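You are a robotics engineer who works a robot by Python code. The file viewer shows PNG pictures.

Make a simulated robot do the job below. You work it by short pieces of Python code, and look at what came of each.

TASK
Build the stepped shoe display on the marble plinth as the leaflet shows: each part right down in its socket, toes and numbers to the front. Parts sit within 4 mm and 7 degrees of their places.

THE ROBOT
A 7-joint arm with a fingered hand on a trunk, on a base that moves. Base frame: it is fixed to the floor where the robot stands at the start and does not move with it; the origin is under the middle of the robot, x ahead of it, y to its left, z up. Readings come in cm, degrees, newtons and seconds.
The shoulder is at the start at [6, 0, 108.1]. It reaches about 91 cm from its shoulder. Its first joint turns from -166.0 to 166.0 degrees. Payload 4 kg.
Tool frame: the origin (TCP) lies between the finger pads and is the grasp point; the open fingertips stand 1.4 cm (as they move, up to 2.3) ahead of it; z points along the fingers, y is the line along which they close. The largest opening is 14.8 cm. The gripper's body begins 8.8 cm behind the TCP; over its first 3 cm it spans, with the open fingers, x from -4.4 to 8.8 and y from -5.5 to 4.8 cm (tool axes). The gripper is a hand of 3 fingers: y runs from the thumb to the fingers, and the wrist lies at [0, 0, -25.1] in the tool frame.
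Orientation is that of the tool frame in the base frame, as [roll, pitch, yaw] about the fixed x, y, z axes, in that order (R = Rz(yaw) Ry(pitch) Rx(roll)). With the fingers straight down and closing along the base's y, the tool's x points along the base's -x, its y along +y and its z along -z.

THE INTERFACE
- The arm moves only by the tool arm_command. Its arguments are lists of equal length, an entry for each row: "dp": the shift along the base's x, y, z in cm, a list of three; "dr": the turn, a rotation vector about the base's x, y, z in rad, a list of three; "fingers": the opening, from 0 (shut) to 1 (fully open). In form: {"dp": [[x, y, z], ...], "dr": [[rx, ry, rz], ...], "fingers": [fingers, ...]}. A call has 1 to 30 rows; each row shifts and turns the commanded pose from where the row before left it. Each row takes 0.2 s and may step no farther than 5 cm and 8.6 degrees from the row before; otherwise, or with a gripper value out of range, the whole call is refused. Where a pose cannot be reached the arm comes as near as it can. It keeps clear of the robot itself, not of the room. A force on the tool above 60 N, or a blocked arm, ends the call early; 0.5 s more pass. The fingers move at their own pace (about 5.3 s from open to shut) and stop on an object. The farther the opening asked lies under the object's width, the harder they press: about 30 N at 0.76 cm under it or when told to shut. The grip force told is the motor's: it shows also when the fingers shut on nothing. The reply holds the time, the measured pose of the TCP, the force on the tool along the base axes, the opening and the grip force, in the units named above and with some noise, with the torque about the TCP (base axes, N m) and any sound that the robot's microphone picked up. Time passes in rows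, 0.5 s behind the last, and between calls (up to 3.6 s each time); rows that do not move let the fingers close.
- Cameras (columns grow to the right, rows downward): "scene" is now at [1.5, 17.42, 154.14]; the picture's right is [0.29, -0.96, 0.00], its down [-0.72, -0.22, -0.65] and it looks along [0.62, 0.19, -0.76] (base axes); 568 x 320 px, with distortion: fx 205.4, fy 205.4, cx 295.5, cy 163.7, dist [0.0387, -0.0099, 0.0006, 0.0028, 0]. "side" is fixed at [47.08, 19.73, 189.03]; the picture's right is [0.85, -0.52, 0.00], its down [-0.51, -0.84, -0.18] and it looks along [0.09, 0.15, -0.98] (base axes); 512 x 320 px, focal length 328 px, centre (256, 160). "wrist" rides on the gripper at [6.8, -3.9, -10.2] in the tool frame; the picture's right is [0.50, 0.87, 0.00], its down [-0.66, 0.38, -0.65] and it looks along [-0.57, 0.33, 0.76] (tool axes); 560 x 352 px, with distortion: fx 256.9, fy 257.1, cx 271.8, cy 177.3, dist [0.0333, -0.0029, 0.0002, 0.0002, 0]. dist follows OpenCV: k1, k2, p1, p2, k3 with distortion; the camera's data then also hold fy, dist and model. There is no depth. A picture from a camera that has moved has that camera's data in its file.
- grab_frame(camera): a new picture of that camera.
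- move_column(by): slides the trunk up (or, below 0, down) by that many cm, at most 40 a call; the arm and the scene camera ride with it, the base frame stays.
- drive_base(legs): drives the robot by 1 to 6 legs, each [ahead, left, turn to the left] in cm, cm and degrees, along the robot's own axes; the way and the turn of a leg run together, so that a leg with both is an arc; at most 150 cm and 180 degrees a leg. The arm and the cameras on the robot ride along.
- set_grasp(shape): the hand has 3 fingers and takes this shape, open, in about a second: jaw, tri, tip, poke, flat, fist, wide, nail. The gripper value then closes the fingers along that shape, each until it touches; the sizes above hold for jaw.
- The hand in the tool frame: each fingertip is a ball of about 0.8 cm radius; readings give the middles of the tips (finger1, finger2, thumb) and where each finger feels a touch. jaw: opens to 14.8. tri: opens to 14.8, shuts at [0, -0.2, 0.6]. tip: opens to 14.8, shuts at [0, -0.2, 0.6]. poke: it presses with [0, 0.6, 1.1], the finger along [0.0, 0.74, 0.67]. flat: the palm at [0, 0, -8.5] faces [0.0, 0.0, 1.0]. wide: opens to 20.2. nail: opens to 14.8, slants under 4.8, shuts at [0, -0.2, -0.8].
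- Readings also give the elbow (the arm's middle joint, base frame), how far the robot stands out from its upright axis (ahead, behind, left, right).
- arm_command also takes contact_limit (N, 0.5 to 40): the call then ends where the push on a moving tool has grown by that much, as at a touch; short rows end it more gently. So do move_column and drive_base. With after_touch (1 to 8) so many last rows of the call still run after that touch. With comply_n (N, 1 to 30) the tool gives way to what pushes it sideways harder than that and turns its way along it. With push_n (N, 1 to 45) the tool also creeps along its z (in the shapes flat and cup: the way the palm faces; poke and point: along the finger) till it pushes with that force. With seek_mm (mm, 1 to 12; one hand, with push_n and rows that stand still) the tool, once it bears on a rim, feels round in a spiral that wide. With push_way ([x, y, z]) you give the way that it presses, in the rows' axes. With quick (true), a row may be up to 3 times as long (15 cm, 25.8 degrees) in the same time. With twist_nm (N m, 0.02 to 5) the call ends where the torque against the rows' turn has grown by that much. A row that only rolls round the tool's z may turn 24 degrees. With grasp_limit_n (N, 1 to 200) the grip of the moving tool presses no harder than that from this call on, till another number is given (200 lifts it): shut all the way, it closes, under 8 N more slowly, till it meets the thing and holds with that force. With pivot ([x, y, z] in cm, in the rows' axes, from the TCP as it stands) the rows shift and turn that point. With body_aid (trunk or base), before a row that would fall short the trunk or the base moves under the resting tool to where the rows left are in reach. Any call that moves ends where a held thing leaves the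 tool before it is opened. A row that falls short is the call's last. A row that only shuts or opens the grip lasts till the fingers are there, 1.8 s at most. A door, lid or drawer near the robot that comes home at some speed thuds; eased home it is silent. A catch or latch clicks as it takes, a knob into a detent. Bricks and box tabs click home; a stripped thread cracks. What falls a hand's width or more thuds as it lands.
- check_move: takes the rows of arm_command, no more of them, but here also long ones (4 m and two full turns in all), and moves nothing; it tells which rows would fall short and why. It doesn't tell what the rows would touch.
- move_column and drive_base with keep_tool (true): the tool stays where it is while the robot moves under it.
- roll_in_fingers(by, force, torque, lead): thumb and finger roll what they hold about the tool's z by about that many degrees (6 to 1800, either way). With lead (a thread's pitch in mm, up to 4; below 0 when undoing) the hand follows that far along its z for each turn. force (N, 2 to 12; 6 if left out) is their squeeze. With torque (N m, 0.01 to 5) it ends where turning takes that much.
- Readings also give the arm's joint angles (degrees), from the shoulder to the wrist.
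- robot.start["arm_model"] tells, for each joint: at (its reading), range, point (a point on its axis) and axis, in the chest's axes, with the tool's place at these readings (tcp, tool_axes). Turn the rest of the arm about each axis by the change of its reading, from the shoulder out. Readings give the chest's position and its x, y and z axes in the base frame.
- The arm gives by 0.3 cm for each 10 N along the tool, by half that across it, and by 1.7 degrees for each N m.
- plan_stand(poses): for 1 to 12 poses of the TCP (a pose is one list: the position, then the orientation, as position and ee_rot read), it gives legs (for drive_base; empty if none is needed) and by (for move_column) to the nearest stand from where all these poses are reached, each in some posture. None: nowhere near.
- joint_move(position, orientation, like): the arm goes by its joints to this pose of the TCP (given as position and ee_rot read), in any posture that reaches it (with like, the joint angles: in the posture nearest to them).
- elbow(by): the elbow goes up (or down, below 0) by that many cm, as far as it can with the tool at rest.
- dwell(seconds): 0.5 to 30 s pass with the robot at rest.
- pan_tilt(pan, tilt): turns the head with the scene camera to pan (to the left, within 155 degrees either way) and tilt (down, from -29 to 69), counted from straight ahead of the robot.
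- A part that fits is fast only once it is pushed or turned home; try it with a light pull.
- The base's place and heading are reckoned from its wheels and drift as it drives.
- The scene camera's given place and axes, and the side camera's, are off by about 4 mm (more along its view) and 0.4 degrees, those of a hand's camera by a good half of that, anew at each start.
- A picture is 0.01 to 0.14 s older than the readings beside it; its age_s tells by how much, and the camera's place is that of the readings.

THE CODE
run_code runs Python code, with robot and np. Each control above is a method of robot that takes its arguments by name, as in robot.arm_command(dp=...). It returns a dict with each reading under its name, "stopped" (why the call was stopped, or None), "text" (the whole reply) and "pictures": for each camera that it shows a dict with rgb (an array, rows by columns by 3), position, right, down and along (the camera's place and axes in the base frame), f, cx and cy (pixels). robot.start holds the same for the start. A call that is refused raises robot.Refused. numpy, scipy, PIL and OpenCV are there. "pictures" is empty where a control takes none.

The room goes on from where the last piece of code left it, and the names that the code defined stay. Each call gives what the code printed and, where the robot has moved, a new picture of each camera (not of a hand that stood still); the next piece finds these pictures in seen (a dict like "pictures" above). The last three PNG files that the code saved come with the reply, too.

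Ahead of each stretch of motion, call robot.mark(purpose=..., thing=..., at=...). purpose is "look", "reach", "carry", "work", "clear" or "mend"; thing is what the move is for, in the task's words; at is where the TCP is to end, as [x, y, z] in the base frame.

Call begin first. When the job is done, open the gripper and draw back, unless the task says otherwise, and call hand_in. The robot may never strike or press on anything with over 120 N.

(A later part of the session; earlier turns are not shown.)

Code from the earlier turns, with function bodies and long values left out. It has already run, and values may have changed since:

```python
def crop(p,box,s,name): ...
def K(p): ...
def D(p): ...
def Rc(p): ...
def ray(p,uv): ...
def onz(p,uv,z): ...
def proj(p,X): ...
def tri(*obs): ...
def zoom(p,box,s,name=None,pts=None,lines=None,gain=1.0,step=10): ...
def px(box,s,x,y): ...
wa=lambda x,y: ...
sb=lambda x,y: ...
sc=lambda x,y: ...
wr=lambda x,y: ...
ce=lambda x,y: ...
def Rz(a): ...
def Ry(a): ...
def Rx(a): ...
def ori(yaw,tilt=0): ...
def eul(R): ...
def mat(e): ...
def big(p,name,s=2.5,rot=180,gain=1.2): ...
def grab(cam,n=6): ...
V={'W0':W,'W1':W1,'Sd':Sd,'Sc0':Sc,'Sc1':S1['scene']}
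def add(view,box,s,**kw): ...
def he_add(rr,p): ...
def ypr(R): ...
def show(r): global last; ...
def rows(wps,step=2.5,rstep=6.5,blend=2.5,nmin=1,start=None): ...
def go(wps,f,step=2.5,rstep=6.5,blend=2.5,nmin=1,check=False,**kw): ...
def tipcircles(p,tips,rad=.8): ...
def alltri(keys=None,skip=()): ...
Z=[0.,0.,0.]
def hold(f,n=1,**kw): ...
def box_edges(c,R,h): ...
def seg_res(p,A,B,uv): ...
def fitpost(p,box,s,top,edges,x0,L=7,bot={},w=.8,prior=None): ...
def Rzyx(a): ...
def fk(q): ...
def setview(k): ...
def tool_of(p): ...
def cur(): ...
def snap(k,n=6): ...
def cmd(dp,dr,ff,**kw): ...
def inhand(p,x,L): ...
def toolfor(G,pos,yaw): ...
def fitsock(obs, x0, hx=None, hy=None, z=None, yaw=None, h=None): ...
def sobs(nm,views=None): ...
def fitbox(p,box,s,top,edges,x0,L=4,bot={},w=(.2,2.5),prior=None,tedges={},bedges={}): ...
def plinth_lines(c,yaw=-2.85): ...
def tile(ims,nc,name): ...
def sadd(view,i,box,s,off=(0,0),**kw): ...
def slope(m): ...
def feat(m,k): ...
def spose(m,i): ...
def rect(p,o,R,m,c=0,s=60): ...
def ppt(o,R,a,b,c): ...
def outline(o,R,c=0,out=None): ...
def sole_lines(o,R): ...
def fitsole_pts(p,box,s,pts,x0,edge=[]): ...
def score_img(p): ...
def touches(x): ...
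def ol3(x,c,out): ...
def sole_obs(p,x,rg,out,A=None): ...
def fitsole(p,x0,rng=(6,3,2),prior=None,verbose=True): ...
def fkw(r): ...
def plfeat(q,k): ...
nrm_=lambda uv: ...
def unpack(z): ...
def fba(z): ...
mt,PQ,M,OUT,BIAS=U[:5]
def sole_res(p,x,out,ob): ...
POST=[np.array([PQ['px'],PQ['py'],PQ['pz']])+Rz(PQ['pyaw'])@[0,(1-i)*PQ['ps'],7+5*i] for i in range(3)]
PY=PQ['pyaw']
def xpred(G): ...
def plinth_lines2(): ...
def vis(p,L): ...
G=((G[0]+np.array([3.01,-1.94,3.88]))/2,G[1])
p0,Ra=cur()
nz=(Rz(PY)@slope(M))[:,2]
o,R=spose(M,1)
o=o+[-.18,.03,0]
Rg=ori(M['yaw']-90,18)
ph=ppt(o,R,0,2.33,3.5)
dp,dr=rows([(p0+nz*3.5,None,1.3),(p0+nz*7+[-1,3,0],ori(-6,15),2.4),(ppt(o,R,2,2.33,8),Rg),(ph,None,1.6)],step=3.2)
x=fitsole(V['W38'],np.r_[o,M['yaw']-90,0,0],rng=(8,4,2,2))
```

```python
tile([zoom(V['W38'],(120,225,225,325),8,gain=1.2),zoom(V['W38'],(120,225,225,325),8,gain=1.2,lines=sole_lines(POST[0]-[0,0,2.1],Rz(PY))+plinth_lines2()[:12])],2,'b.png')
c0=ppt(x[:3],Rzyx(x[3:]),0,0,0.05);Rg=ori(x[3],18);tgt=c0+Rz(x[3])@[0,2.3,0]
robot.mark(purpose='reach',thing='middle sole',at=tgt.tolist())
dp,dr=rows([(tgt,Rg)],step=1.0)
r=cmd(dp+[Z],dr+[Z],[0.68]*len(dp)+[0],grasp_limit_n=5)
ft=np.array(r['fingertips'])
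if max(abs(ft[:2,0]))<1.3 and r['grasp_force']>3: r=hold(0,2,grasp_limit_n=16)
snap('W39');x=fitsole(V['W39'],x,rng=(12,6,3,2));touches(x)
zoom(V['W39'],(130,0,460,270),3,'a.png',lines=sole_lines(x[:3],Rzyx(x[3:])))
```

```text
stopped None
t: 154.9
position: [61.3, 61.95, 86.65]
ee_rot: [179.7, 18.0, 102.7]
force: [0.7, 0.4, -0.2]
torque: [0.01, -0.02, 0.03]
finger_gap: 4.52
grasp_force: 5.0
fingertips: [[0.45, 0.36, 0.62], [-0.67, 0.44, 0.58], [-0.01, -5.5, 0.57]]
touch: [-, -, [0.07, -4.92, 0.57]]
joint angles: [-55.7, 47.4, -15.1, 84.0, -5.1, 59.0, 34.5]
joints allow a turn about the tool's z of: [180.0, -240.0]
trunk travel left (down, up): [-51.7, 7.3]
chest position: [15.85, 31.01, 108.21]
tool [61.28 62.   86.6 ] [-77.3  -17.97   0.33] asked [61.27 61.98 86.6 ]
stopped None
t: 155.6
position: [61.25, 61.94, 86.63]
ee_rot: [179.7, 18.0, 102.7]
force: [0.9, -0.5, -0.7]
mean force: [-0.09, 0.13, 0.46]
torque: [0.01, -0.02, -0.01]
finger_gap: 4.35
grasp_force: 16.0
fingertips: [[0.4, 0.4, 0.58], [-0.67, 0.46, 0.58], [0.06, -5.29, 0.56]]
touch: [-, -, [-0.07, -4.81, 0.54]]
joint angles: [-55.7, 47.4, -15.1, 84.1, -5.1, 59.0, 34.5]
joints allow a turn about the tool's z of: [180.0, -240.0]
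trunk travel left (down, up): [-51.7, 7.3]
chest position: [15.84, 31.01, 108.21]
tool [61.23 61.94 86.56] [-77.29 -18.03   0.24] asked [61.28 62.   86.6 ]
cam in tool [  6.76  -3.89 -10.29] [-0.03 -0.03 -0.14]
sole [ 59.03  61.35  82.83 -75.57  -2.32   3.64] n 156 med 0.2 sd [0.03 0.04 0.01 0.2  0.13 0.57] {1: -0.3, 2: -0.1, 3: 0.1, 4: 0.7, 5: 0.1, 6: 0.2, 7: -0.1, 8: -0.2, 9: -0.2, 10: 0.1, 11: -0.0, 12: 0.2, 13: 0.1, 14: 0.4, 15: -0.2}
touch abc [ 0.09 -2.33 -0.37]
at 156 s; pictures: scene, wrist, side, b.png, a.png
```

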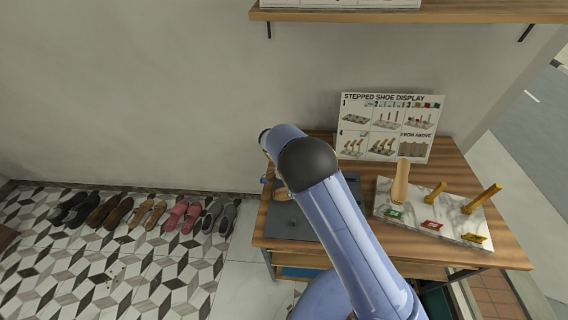

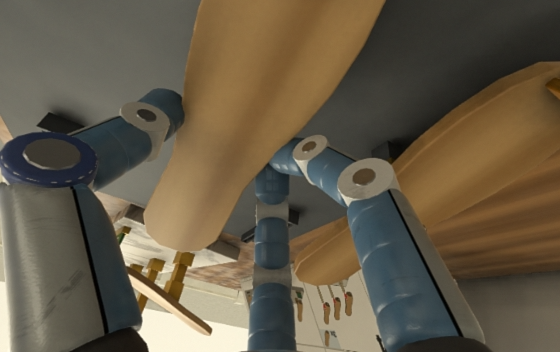

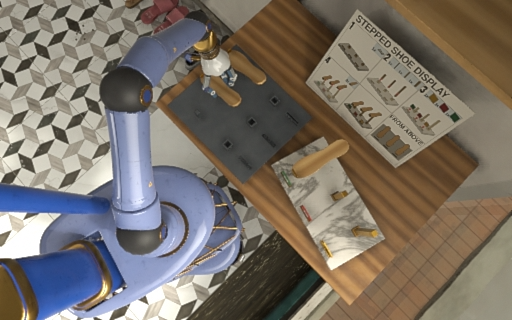

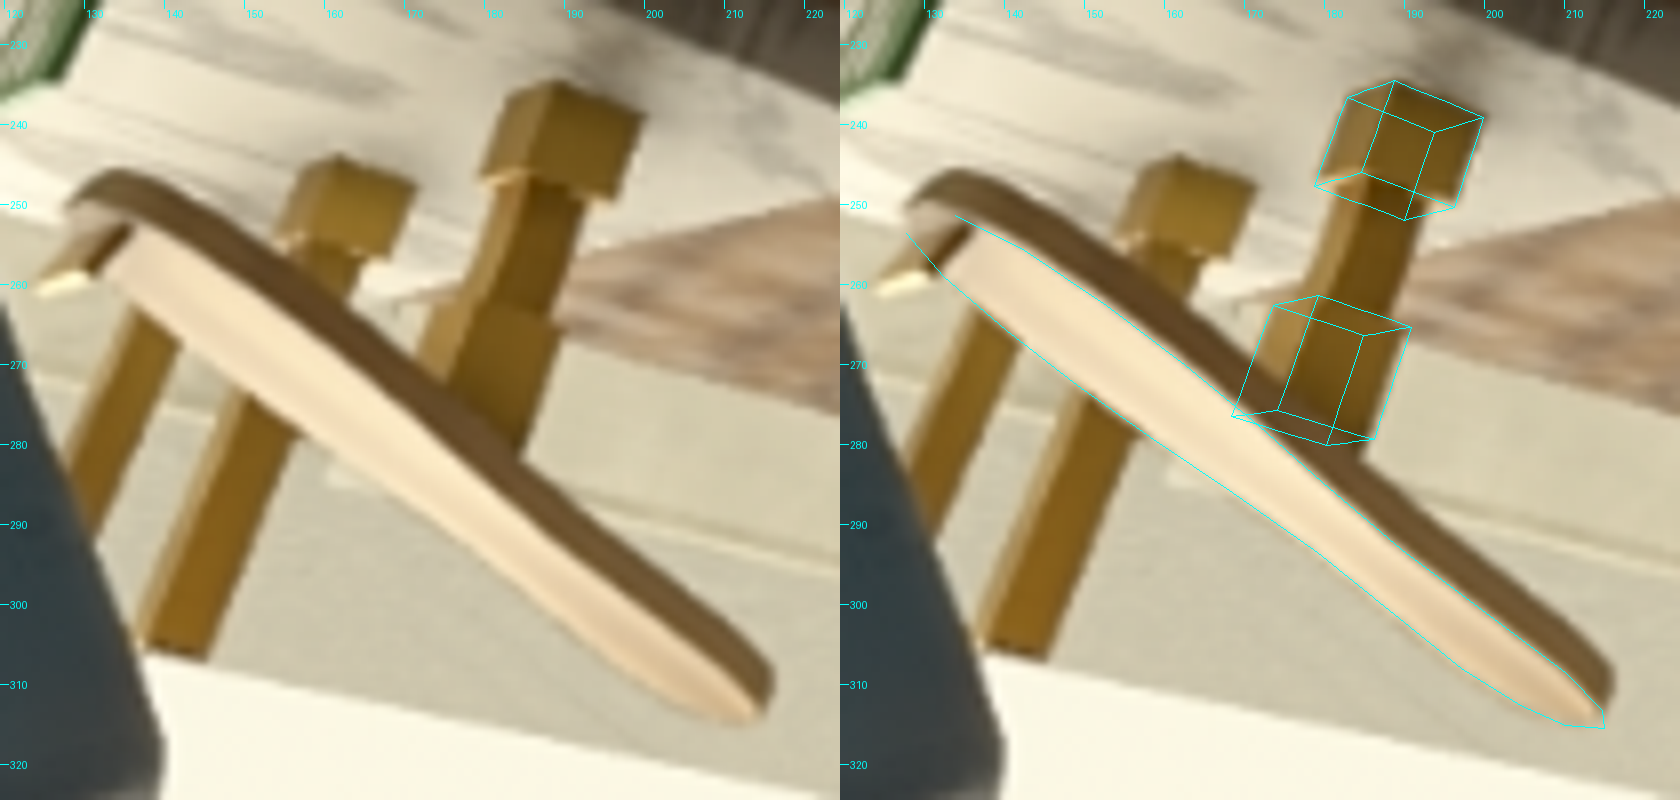

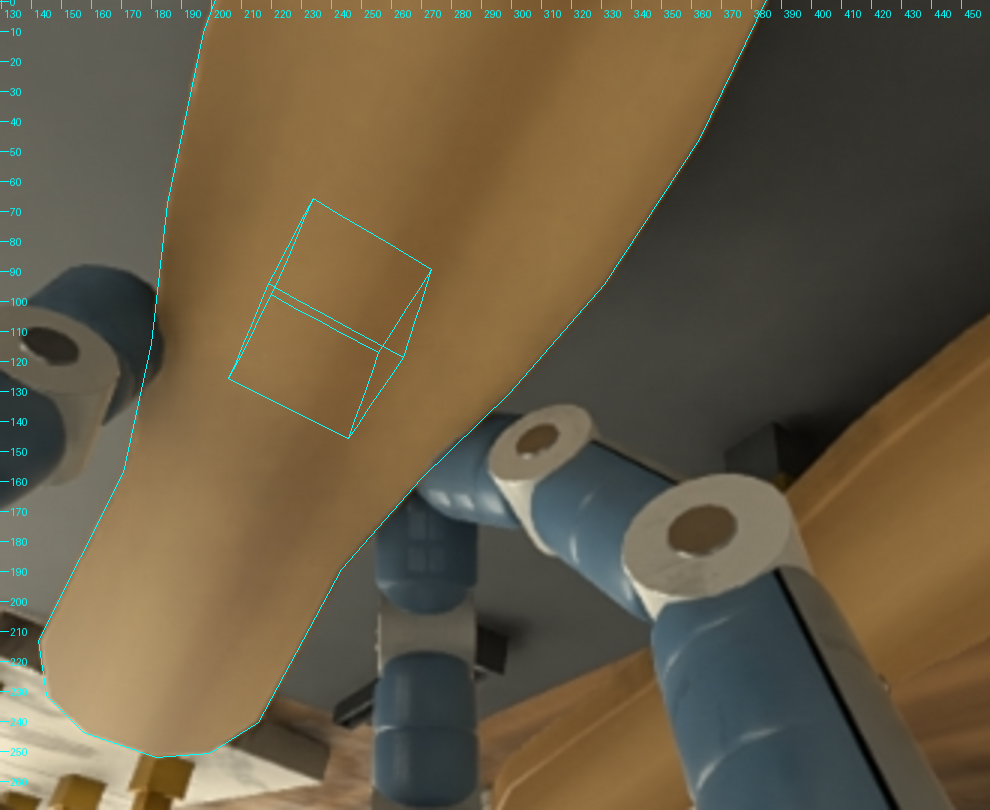

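```python
G=inhand(V['W39'],x,0);pc=x[:3]+Rzyx(x[3:])[:,2]*1.1
w1=toolfor(G,[pc[0],pc[1],83.9],x[3]);w2=toolfor(G,[pc[0],pc[1],86.3],x[3])
robot.mark(purpose='carry',thing='middle sole',at=toolfor(G,POST[1]+[0,0,.9],PY)[0].tolist())
r=go([w1+(.4,),w2+(.7,)],0,blend=1.5,rstep=3,contact_limit=6)
snap('W40');xp=xpred(G);print(xp);x=fitsole(V['W40'],xp,rng=(12,6,3,2));touches(x);G=inhand(V['W40'],x,0)
zoom(V['W40'],(130,0,460,270),3,'a.png',lines=sole_lines(x[:3],Rzyx(x[3:])))
```

```text
bottom world [59.03 61.35 82.83] in tool [ 1.06 -2.29  3.56]
stopped None
t: 157.8
position: [61.48, 61.94, 90.04]
ee_rot: [-176.0, 15.8, 103.6]
force: [0.2, -0.3, -0.8]
torque: [0.01, -0.06, 0.03]
finger_gap: 4.34
grasp_force: 16.4
fingertips: [[0.4, 0.4, 0.58], [-0.67, 0.46, 0.58], [0.06, -5.29, 0.56]]
touch: [-, -, [-0.02, -4.78, 0.62]]
joint angles: [-52.2, 45.4, -13.2, 80.1, -2.8, 66.3, 30.1]
joints allow a turn about the tool's z of: [180.0, -230.0]
trunk travel left (down, up): [-51.7, 7.3]
chest position: [15.84, 31.01, 108.21]
tool [61.43 61.91 89.9 ] [-76.43 -15.73  -3.87] asked [61.42 61.88 89.87]
cam in tool [  6.56  -3.94 -10.24] [ 0.07 -0.01 -0.13]
[ 58.95  61.42  86.34 -75.82   0.06  -0.25]
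sole [ 59.01  61.42  86.32 -75.3   -0.95   0.85] n 154 med 0.16 sd [0.03 0.03 0.01 0.19 0.12 0.54] {1: -0.2, 2: 0.0, 3: 0.0, 4: 0.6, 5: 0.1, 6: 0.1, 7: 0.0, 8: -0.6, 9: -0.1, 10: -0.0, 11: 0.1, 12: 0.1, 13: 0.0, 14: 0.2, 15: -0.2}
touch abc [ 0.07 -2.29 -0.4 ]
bottom world [59.01 61.42 86.32] in tool [ 1.05 -2.23  3.58]
at 158 s; pictures: scene, wrist, side, a.png
```

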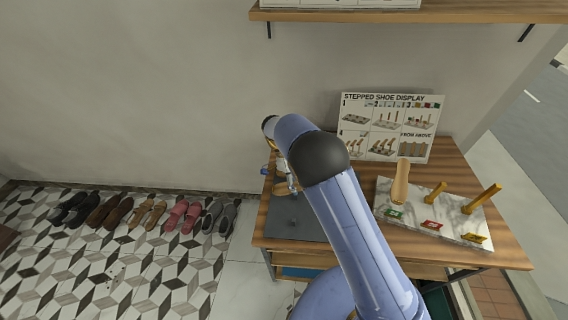

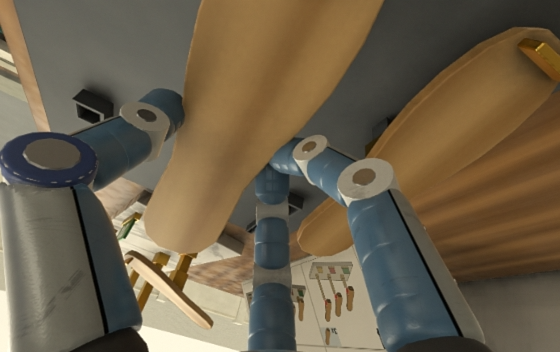

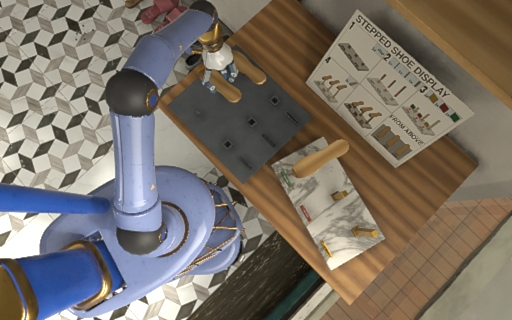

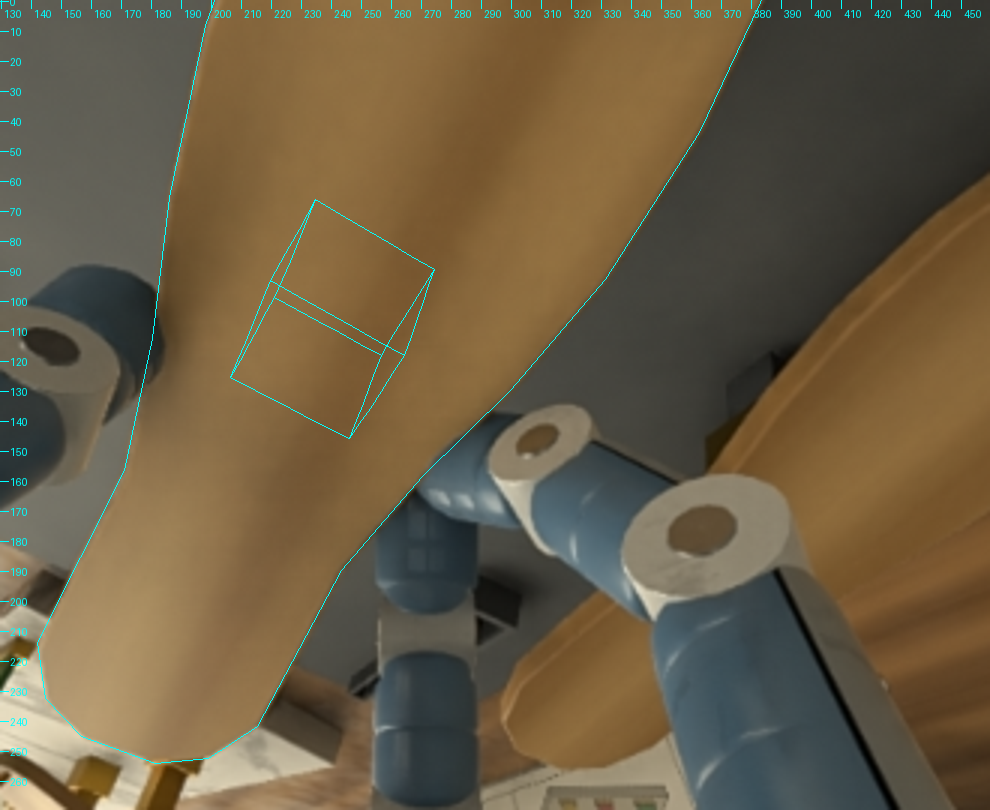

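```python
G0=G
w3=toolfor(G,[x[0]+.6,x[1]-2.5,92],x[3]+3)
w4=toolfor(G,POST[1]+[-1.5,5,4.2],PY-5);w5=toolfor(G,POST[1]+[0,0,2.5],PY);w6=toolfor(G,POST[1]+[0,0,0.9],PY)
r=go([w3+(1.8,),w4+(3,),w5+(1.8,),w6+(.8,)],0,rstep=5.5,blend=3)
snap('W41')
print(xpred(G));x=fitsole(V['W41'],xpred(G),rng=(4,3,2));touches(x);G1=inhand(V['W41'],x,0)
zoom(V['W41'],(0,0,560,352),3,'a.png',lines=sole_lines(xpred(G)[:3],Rzyx(xpred(G)[3:]))+vis(V['W41'],plinth_lines2()))
```

```text
stopped None
t: 163.1
position: [72.71, 14.28, 99.11]
ee_rot: [-175.3, 15.1, 176.0]
force: [-0.3, -0.2, -1.2]
torque: [0.05, 0.0, 0.0]
finger_gap: 4.34
grasp_force: 16.1
fingertips: [[0.4, 0.4, 0.58], [-0.67, 0.46, 0.58], [0.06, -5.29, 0.56]]
touch: [-, -, [-0.01, -4.81, 0.65]]
joint angles: [11.2, 24.9, -8.1, 97.1, 3.8, 42.6, -106.3]
joints allow a turn about the tool's z of: [320.0, -110.0]
trunk travel left (down, up): [-51.7, 7.3]
chest position: [15.85, 30.99, 108.16]
tool [72.68 14.33 99.05] [ -3.8  -14.99  -4.67] asked [72.62 14.36 98.95]
cam in tool [  6.8   -4.16 -10.09] [-0.01  0.04 -0.1 ]
[72.37 11.83 95.51 -2.88 -0.2   0.1 ]
sole [72.28 11.79 95.54 -3.16 -0.3  -0.67] n 153 med 0.26 sd [0.05 0.03 0.01 0.22 0.13 0.64] {1: 0.6, 2: -0.3, 3: -0.1, 4: 0.5, 5: 0.4, 6: -0.3, 7: 0.1, 8: -0.0, 9: -0.2, 10: -0.1, 11: 0.4, 12: 0.0, 13: 0.1, 14: -0.1, 15: 0.0}
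touch abc [ 0.14 -2.33 -0.52]
bottom world [72.28 11.79 95.54] in tool [ 1.13 -2.28  3.54]
at 163 s; pictures: scene, wrist, side, a.png
```

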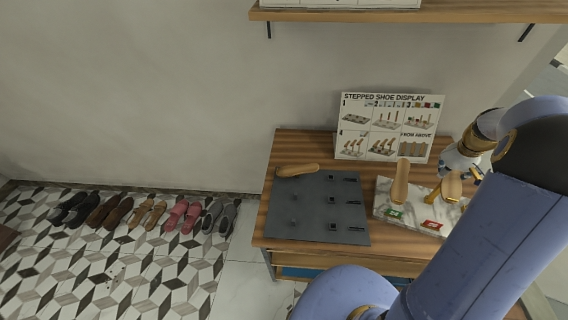

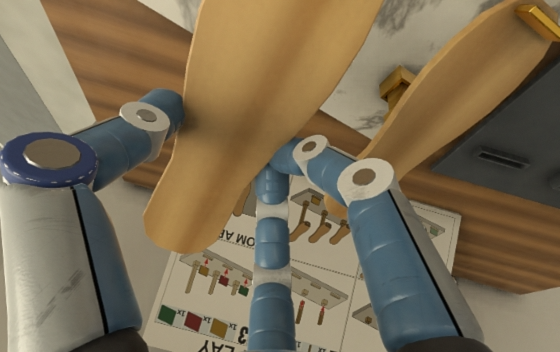

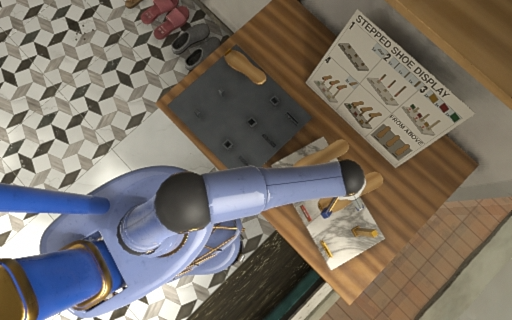

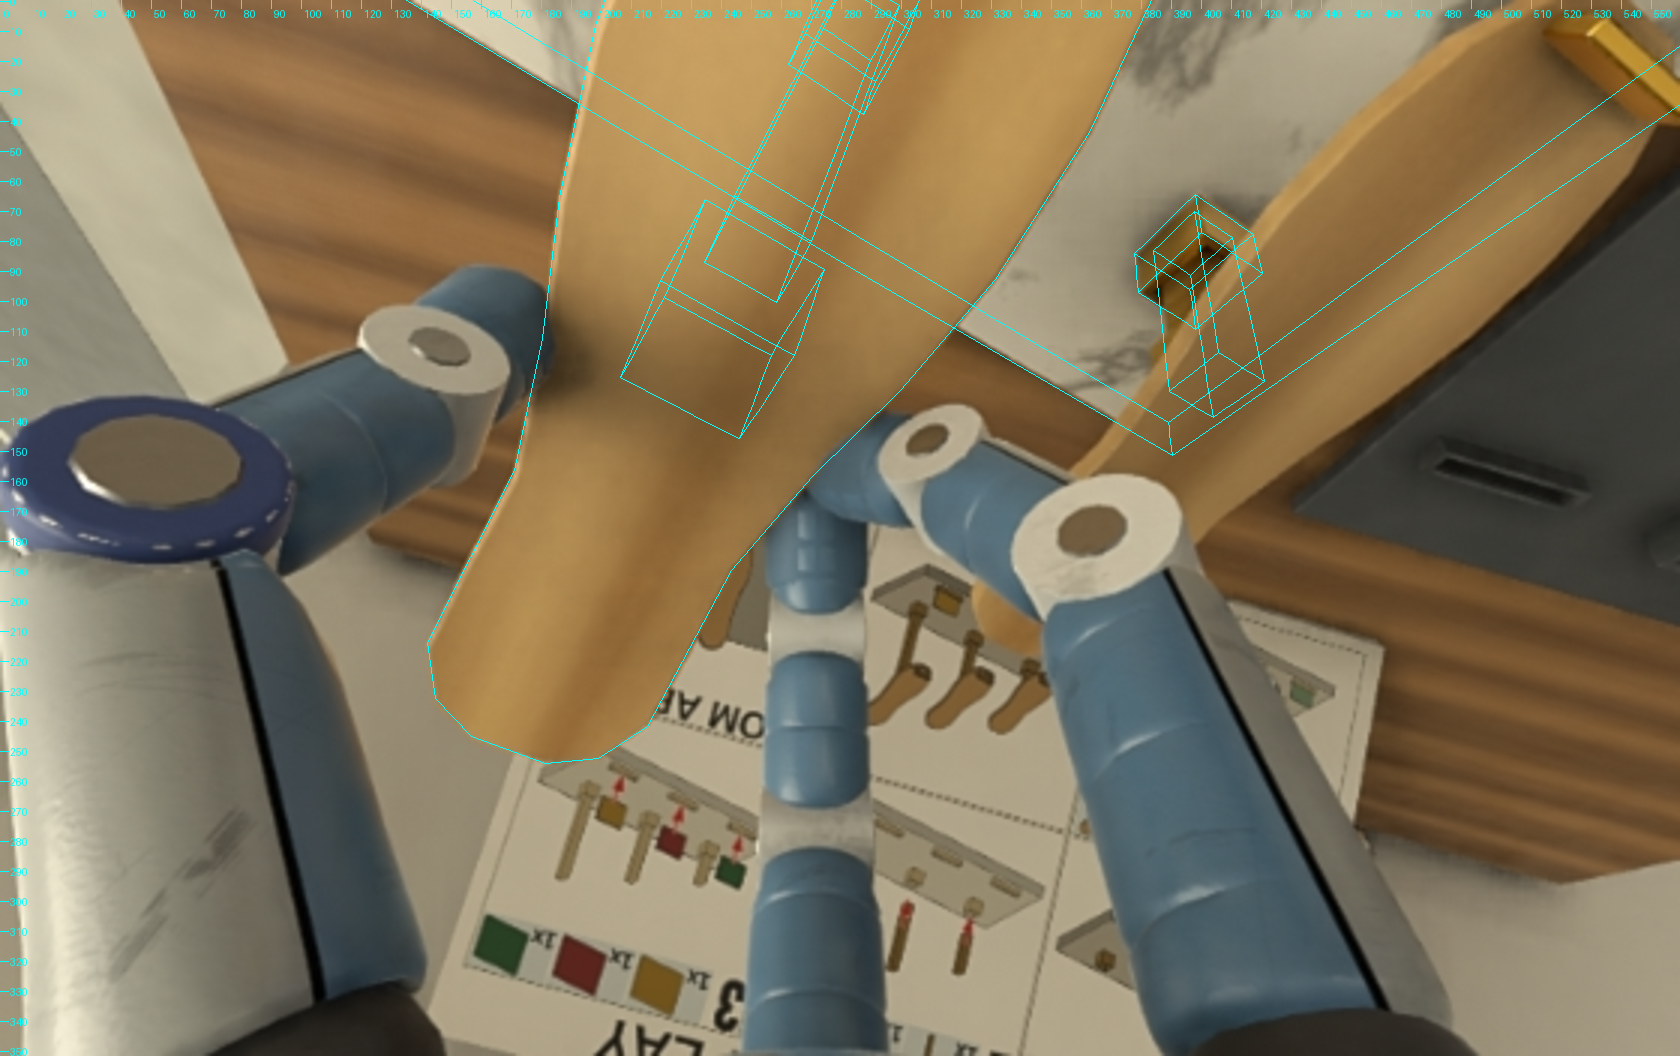

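```python
G=((G0[0]*2+G1[0])/3,G0[1])
PT=POST[1]+[.03,.02,0]
wa_=toolfor(G,PT+[0,0,.4],PY);wb_=toolfor(G,PT+[0,0,-2.55],PY)
robot.mark(purpose='carry',thing='middle sole',at=wb_[0].tolist())
dp,dr=rows([wa_+(.25,),wb_+(.22,)],blend=1)
r=cmd(dp+[Z]*2,dr+[Z]*2,[0]*(len(dp)+2),contact_limit=4)
snap('W42')
print(xpred(G));x=fitsole(V['W42'],xpred(G),rng=(8,4,3,2));inhand(V['W42'],x,0);print('depth',POST[1][2]-x[2])
zoom(V['W42'],(130,0,460,270),3,'a.png',lines=sole_lines(x[:3],Rzyx(x[3:])))
```

```text
stopped stopped in row 17: the force on the tool changed by as much as was asked; the commanded pose now lies on the row's line, as far along as the tool got
t: 167.0
position: [72.69, 14.47, 96.01]
ee_rot: [-175.1, 14.6, 176.7]
force: [0.7, 0.4, 1.2]
torque: [0.0, -0.04, 0.01]
finger_gap: 4.34
grasp_force: 16.1
fingertips: [[0.4, 0.4, 0.58], [-0.67, 0.46, 0.58], [0.06, -5.29, 0.56]]
touch: [-, -, [-0.06, -4.81, 0.47]]
joint angles: [11.6, 27.5, -7.4, 99.2, 3.9, 38.3, -106.7]
joints allow a turn about the tool's z of: [320.0, -110.0]
trunk travel left (down, up): [-51.7, 7.3]
chest position: [15.84, 31.0, 108.16]
stopped in row 17: the force on the tool changed by as much as was asked; the commanded pose now lies on the row's line, as far along as the tool got
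tool [72.6  14.46 95.81] [ -3.33 -14.54  -4.75] asked [72.67 14.39 95.49]
cam in tool [  6.76  -4.12 -10.23] [ 0.05  0.   -0.02]
[72.25 11.94 92.28 -2.43  0.25  0.03]
sole [72.32 12.02 92.33 -2.12  0.46  1.3 ] n 155 med 0.22 sd [0.04 0.05 0.01 0.36 0.13 0.95] {1: 0.4, 2: -0.4, 3: -0.1, 4: 1.0, 5: 0.1, 6: 0.0, 7: -0.8, 8: -0.1, 9: 0.0, 10: -0.3, 11: 0.2, 12: -0.0, 13: 0.1, 14: 0.0, 15: -0.0}
bottom world [72.32 12.02 92.33] in tool [ 1.   -2.17  3.52]
depth 2.178355191864469
at 167 s; pictures: scene, wrist, side, a.png
```

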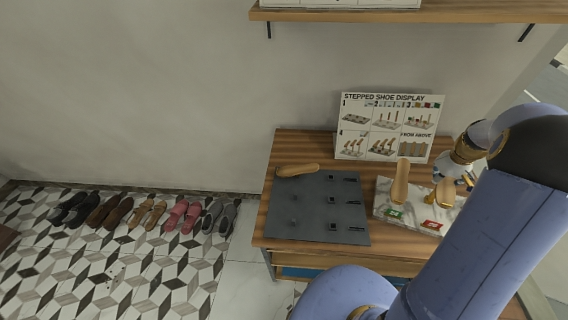

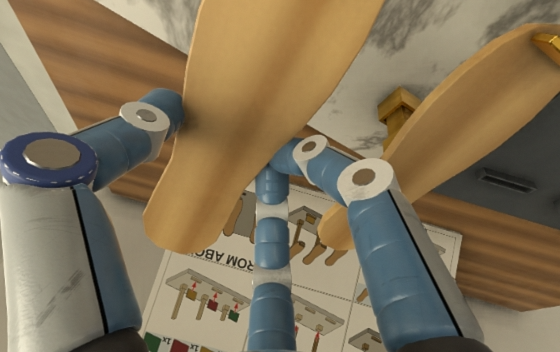

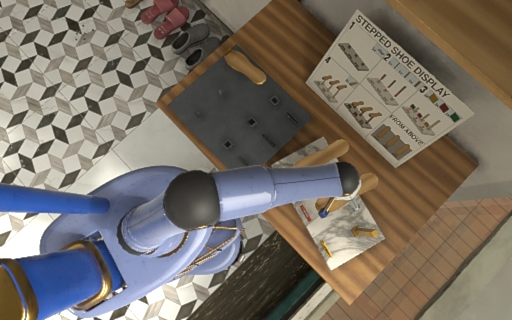

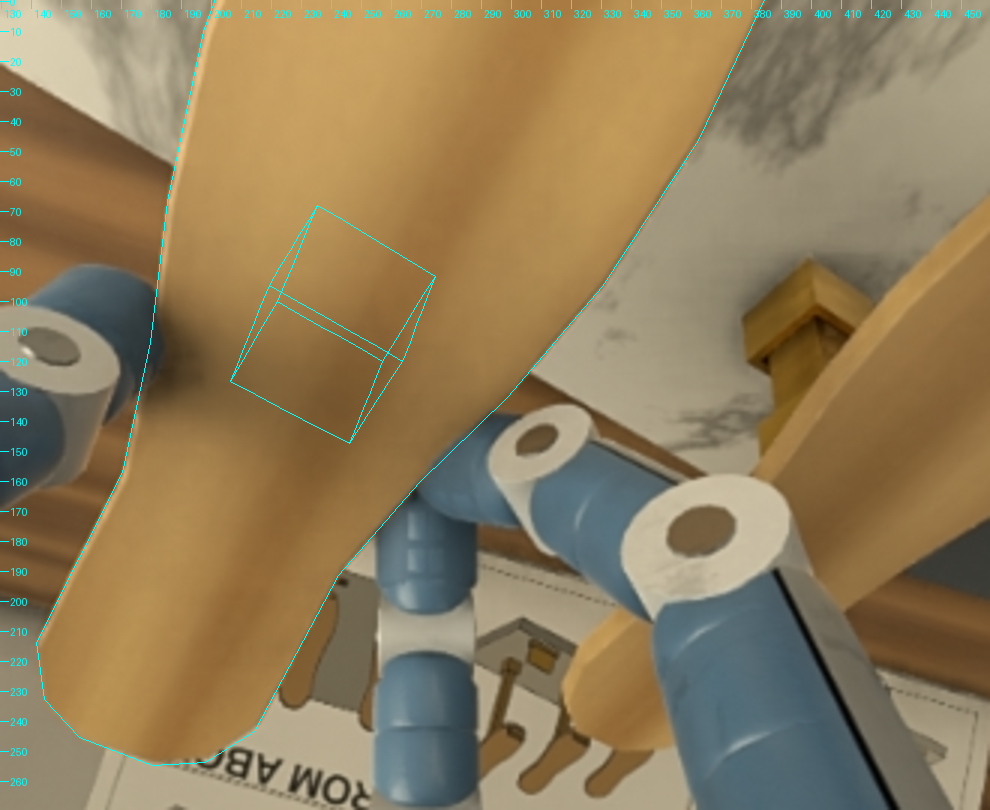

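```python
x2=fitsole(V['W38'],np.r_[spose(M,2)[0]+[-.15,-.1,0],M['yaw']-90,0,0],rng=(5,3,2),prior=lambda x:np.tile([x[4],x[5],(x[2]-82.9)*10],10))
p0,Ra=cur();o,R=x2[:3],Rz(x2[3]);Rg=ori(x2[3],18)
ph=ppt(o,R,0,2.25,3.3)
wp=[(p0+nz*3.5,None,1.3),(p0+nz*6+[-1,3,0],ori(-7,16),2.4),(ppt(o,R,4,2.25,7.5),Rg),(ph,None,1.6)]
dp,dr=rows(wp,step=3.2);print(len(dp),robot.check_move(dp=dp,dr=dr,fingers=[.72]*len(dp))['text'])
pg=ppt(o,R,0,2.25,0)
d2,r2=rows([(ph,Rg,50),(pg,None,50),(pg+[0,0,3.5],ori(x2[3],18),50),(pg+[-1,-3,9],None,50)],step=50,rstep=90,blend=.01,nmin=28)
print(robot.check_move(dp=d2,dr=r2,fingers=[.72]*len(d2))['text'])
```

```text
sole [ 69.78  63.91  82.9  -77.7    0.06  -0.01] n 129 med 0.07 sd [0.03 0.03 0.01 0.14 0.13 0.14] {1: 0.0, 5: 0.3, 6: -0.1, 7: 0.1, 8: 0.2, 9: 0.2, 10: -0.2, 11: 0.0, 12: 0.0, 13: 0.1, 14: -0.0, 15: -0.1, 17: 0.1}
25 every row is in reach
fingertips at the last pose, as now bent (base frame): [[72.2, 65.7, 89.2], [72.4, 64.8, 89.5], [66.7, 64.1, 89.3]]
every row is in reach
fingertips at the last pose, as now bent (base frame): [[71.3, 61.6, 95.0], [71.5, 60.7, 95.3], [65.8, 60.0, 95.1]]
at 167 s; pictures: scene, wrist, side
```

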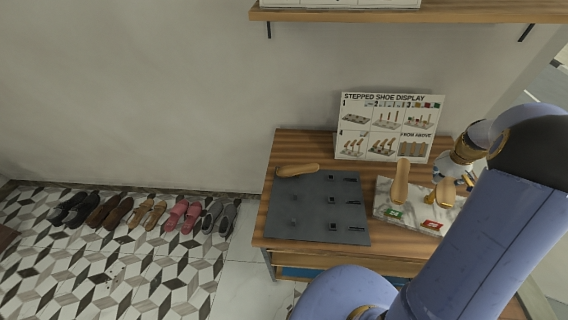

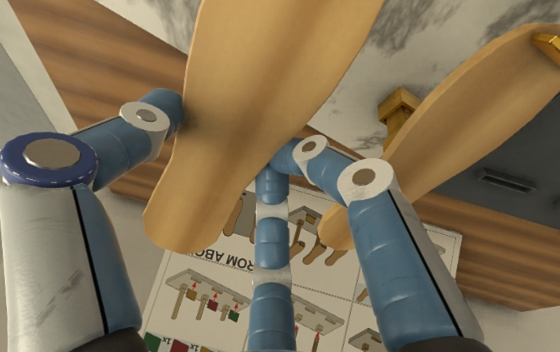

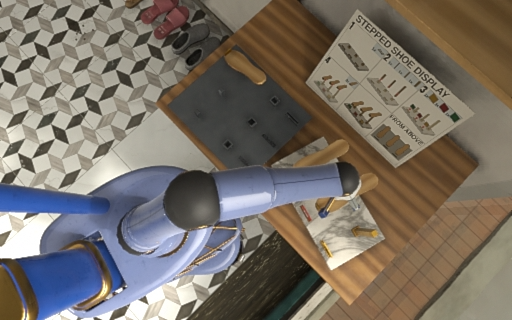

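```python
robot.mark(purpose='clear',thing='middle sole',at=(p0+nz*5).tolist())
r=hold(0.72,1)
snap('W43');xx=fitsole(V['W43'],x,rng=(8,4,3,2));print('depth',POST[1][2]-xx[2])
assert r['finger_gap']>9.8 and not r.get('touch')
dp,dr=rows(wp,step=3.2)
last=robot.arm_command(dp=dp[:5],dr=dr[:5],fingers=[.72]*5)
robot.mark(purpose='reach',thing='back sole',at=ph.tolist())
r=cmd(dp[5:],dr[5:],[.72]*(len(dp)-5))
snap('W44');x=fitsole(V['W44'],x2,rng=(8,4,2,2))
zoom(V['W44'],(0,0,560,352),3,'a.png',lines=sole_lines(x[:3],Rzyx(x[3:])),gain=1.3)
```

```text
stopped None
t: 168.2
position: [72.7, 14.46, 95.97]
ee_rot: [-175.1, 14.5, 176.7]
force: [0.4, 0.2, 0.1]
mean force: [-0.09, 0.08, 0.63]
torque: [-0.01, -0.01, -0.03]
finger_gap: 10.51
grasp_force: 0.0
fingertips: [[5.32, 3.11, 0.6], [-5.33, 3.1, 0.58], [-0.02, -6.11, 0.7]]
joint angles: [11.6, 27.5, -7.4, 99.2, 3.9, 38.3, -106.7]
joints allow a turn about the tool's z of: [320.0, -110.0]
trunk travel left (down, up): [-51.7, 7.3]
chest position: [15.85, 30.99, 108.16]
tool [72.6  14.46 95.81] [ -3.33 -14.54  -4.75] asked [72.6  14.46 95.81]
cam in tool [  6.75  -4.13 -10.19] [ 0.03 -0.01 -0.03]
sole [72.21 12.11 92.37 -1.41 -0.16  2.94] n 158 med 0.19 sd [0.04 0.04 0.01 0.28 0.13 0.74] {1: 0.7, 2: -0.2, 3: -0.2, 4: 0.4, 5: -0.1, 6: 0.1, 7: -0.5, 8: -0.0, 9: 0.2, 10: -0.1, 11: 0.1, 12: -0.0, 13: 0.1, 14: -0.1, 15: 0.0}
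depth 2.1391318513529285
stopped None
t: 174.0
position: [71.91, 65.42, 89.75]
ee_rot: [-180.0, 18.3, 102.4]
force: [-0.1, 0.3, -0.3]
torque: [-0.04, -0.01, 0.02]
finger_gap: 10.53
grasp_force: 0.1
fingertips: [[5.32, 3.07, 0.51], [-5.33, 3.1, 0.58], [-0.02, -6.11, 0.7]]
joint angles: [-46.5, 65.8, -15.8, 40.9, -2.0, 82.5, 26.6]
joints allow a turn about the tool's z of: [160.0, -210.0]
trunk travel left (down, up): [-51.7, 7.3]
chest position: [15.85, 31.01, 108.19]
tool [71.9  65.32 89.73] [-77.54 -18.33  -0.08] asked [71.86 65.23 89.77]
cam in tool [  6.61  -4.09 -10.37] [-0.07 -0.07 -0.12]
sole [ 69.8   63.73  82.8  -77.42   0.03   0.88] n 160 med 0.16 sd [0.05 0.04 0.02 0.26 0.17 0.78] {1: -0.2, 2: -0.1, 3: -0.1, 4: 0.2, 5: 0.2, 6: 0.1, 7: 0.1, 8: -0.3, 9: -0.2, 10: -0.0, 11: 0.4, 12: 0.2, 13: 0.1, 14: 0.1, 15: -0.2}
at 174 s; pictures: scene, wrist, side, a.png
```

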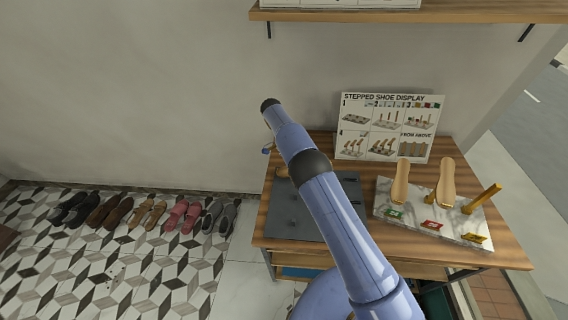

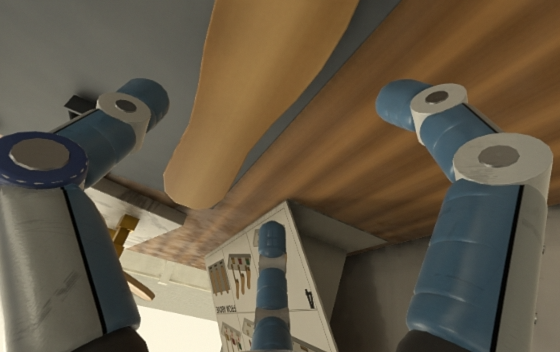

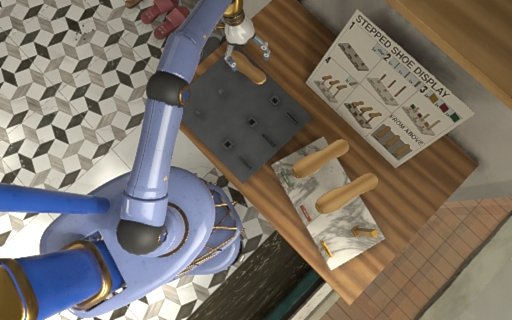

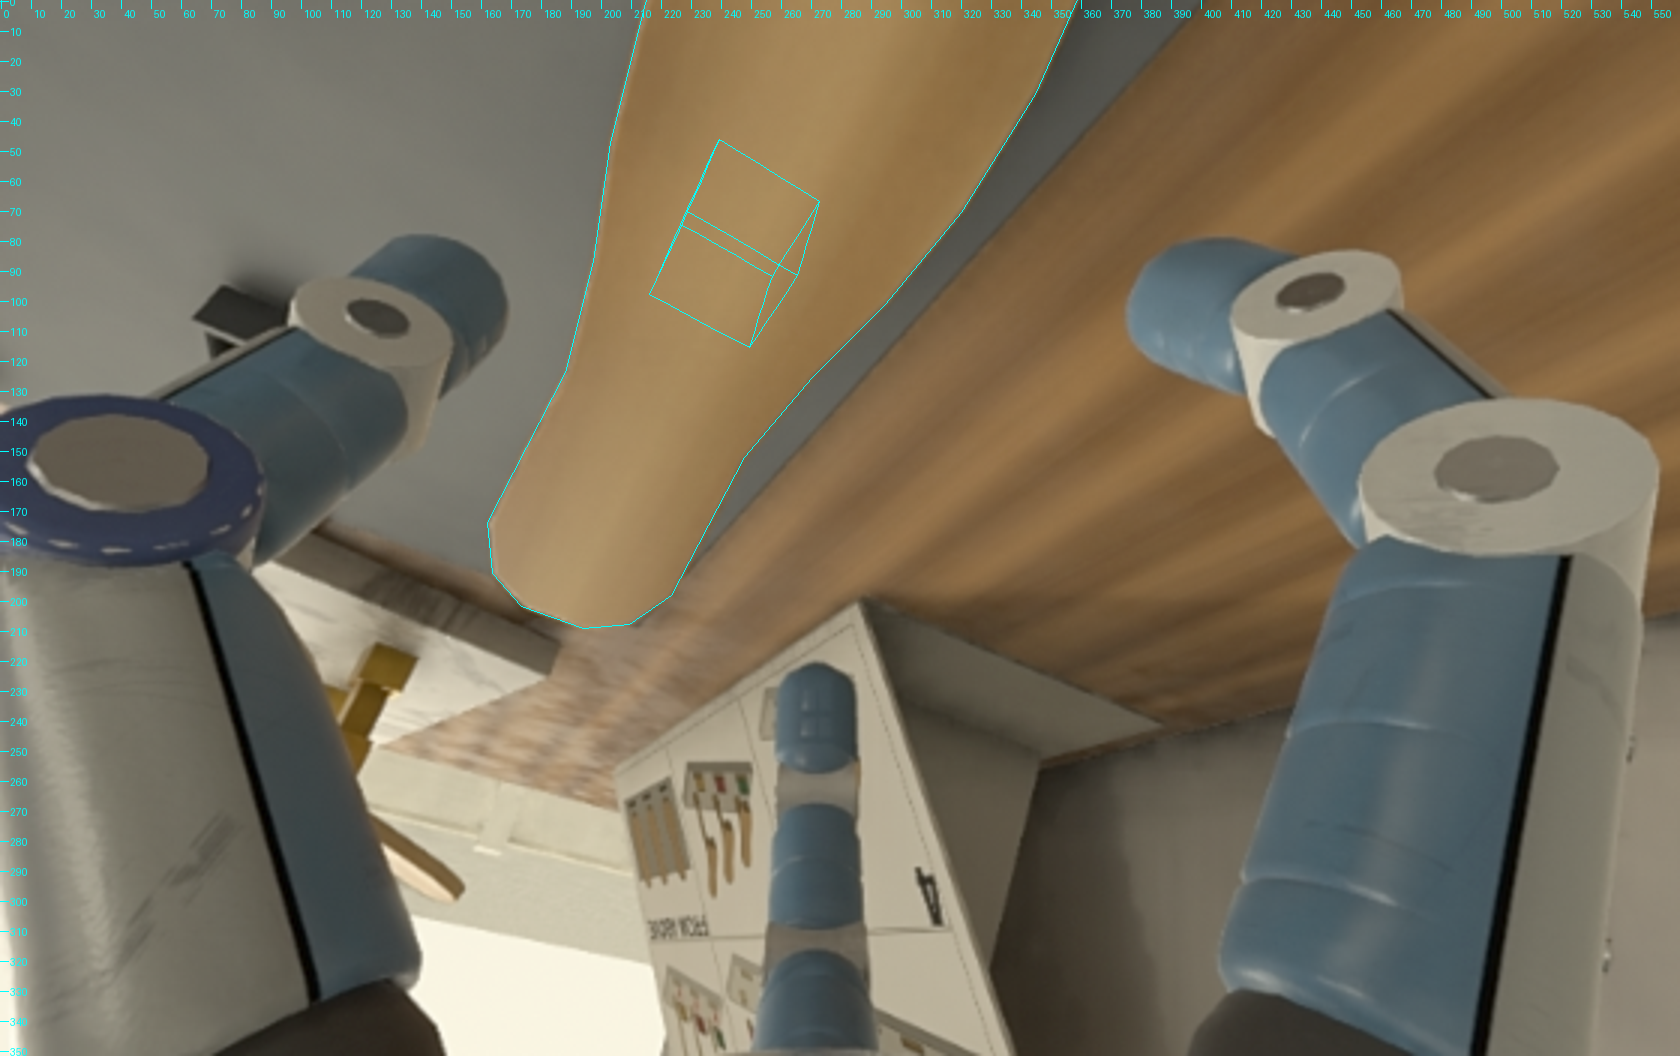

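```python
c0=ppt(x[:3],Rzyx(x[3:]),-0.05,0,0.05);Rg=ori(x[3],18);tgt=c0+Rz(x[3])@[0,2.36,0]
robot.mark(purpose='reach',thing='back sole',at=tgt.tolist())
dp,dr=rows([(tgt,Rg)],step=1.0)
r=cmd(dp+[Z],dr+[Z],[0.7]*len(dp)+[0],grasp_limit_n=5)
ft=np.array(r['fingertips'])
assert max(abs(ft[:2,0]))<1.3 and r['grasp_force']>3
r=hold(0,2,grasp_limit_n=16)
snap('W45');x=fitsole(V['W45'],x,rng=(12,6,3,2));touches(x);G=inhand(V['W45'],x,0)
zoom(V['W45'],(130,0,460,270),3,'a.png',lines=sole_lines(x[:3],Rzyx(x[3:])))
assert r['grasp_force']>14 and np.linalg.norm(G[0]-G0[0])<.45 and max(abs(x[4:]))<6
pc=x[:3]+Rzyx(x[3:])[:,2]*1.1
w1=toolfor(G,[pc[0],pc[1],83.9],x[3]);w2=toolfor(G,[pc[0],pc[1],86.3],x[3])
robot.mark(purpose='carry',thing='back sole',at=toolfor(G,POST[2]+[0,0,.9],PY)[0].tolist())
r=go([w1+(.4,),w2+(.7,)],0,blend=1.5,rstep=3,contact_limit=6)
snap('W46');xp=xpred(G);print(xp);x=fitsole(V['W46'],xp,rng=(8,4,3,2));touches(x);G=inhand(V['W46'],x,0)
zoom(V['W46'],(130,0,460,270),3,'b.png',lines=sole_lines(x[:3],Rzyx(x[3:])))
```

```text
stopped None
t: 180.2
position: [72.12, 64.51, 86.61]
ee_rot: [-180.0, 17.8, 102.4]
force: [2.0, 0.7, -0.6]
torque: [0.0, -0.02, 0.01]
finger_gap: 4.42
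grasp_force: 4.8
fingertips: [[0.67, 0.57, 0.59], [-0.51, 0.39, 0.67], [-0.06, -5.41, 0.54]]
touch: [-, [-0.32, 0.19, 0.75], [0.04, -4.73, 0.56]]
joint angles: [-46.2, 66.0, -15.5, 46.2, -1.8, 76.6, 26.7]
joints allow a turn about the tool's z of: [160.0, -210.0]
trunk travel left (down, up): [-51.7, 7.3]
chest position: [15.87, 31.01, 108.2]
tool [72.01 64.45 86.55] [-77.58 -17.74   0.01] asked [72.03 64.29 86.52]
stopped None
t: 180.9
position: [72.08, 64.51, 86.6]
ee_rot: [-180.0, 17.8, 102.5]
force: [0.6, -1.0, -0.3]
mean force: [2.1, 0.11, 0.18]
torque: [0.01, 0.01, 0.03]
finger_gap: 4.28
grasp_force: 16.1
fingertips: [[0.62, 0.49, 0.55], [-0.41, 0.37, 0.58], [0.0, -5.14, 0.62]]
touch: [-, -, [0.01, -4.69, 0.64]]
joint angles: [-46.2, 66.0, -15.5, 46.3, -1.8, 76.6, 26.7]
joints allow a turn about the tool's z of: [160.0, -210.0]
trunk travel left (down, up): [-51.7, 7.3]
chest position: [15.86, 31.01, 108.19]
tool [71.97 64.41 86.5 ] [-77.57 -17.78  -0.08] asked [72.01 64.45 86.55]
cam in tool [  6.65  -4.   -10.32] [-0.03  0.01 -0.1 ]
sole [ 69.66  63.91  82.85 -74.43  -2.49   1.21] n 148 med 0.19 sd [0.03 0.03 0.01 0.2  0.13 0.55] {1: 0.3, 2: -0.0, 3: -0.2, 4: 0.3, 5: 0.3, 6: -0.1, 7: 0.1, 8: -0.3, 9: -0.3, 10: 0.1, 11: -0.2, 12: -0.0, 13: 0.2, 14: 0.0, 15: -0.1}
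touch abc [ 0.   -2.27 -0.63]
bottom world [69.66 63.91 82.85] in tool [ 1.12 -2.36  3.48]
stopped None
t: 183.1
position: [72.0, 64.35, 90.01]
ee_rot: [-178.7, 15.4, 102.9]
force: [-0.6, 0.4, -1.0]
torque: [0.03, -0.05, 0.01]
finger_gap: 4.28
grasp_force: 15.7
fingertips: [[0.76, 0.42, 0.55], [-0.41, 0.37, 0.58], [0.0, -5.14, 0.62]]
touch: [-, -, [0.03, -4.78, 0.52]]
joint angles: [-44.6, 63.1, -14.3, 45.2, -0.8, 80.0, 24.4]
joints allow a turn about the tool's z of: [160.0, -210.0]
trunk travel left (down, up): [-51.7, 7.3]
chest position: [15.86, 31.01, 108.19]
tool [72.01 64.35 89.88] [-77.05 -15.4   -1.25] asked [72.05 64.31 89.89]
cam in tool [  6.62  -3.89 -10.1 ] [-0.03  0.17 -0.1 ]
[ 69.6   63.98  86.28 -74.22  -0.05   0.22]
sole [ 69.62  64.04  86.24 -73.31  -0.11   1.21] n 149 med 0.21 sd [0.04 0.03 0.01 0.28 0.12 0.74] {1: 0.1, 2: -0.1, 3: 0.1, 4: 0.2, 5: -0.1, 6: 0.0, 7: -0.1, 8: 0.2, 9: -0.1, 10: -0.5, 11: 0.2, 12: 0.0, 13: -0.3, 14: 0.1, 15: 0.0}
touch abc [ 0.03 -2.33 -0.44]
bottom world [69.62 64.04 86.24] in tool [ 1.2  -2.33  3.5 ]
at 183 s; pictures: scene, wrist, side, a.png, b.png
```

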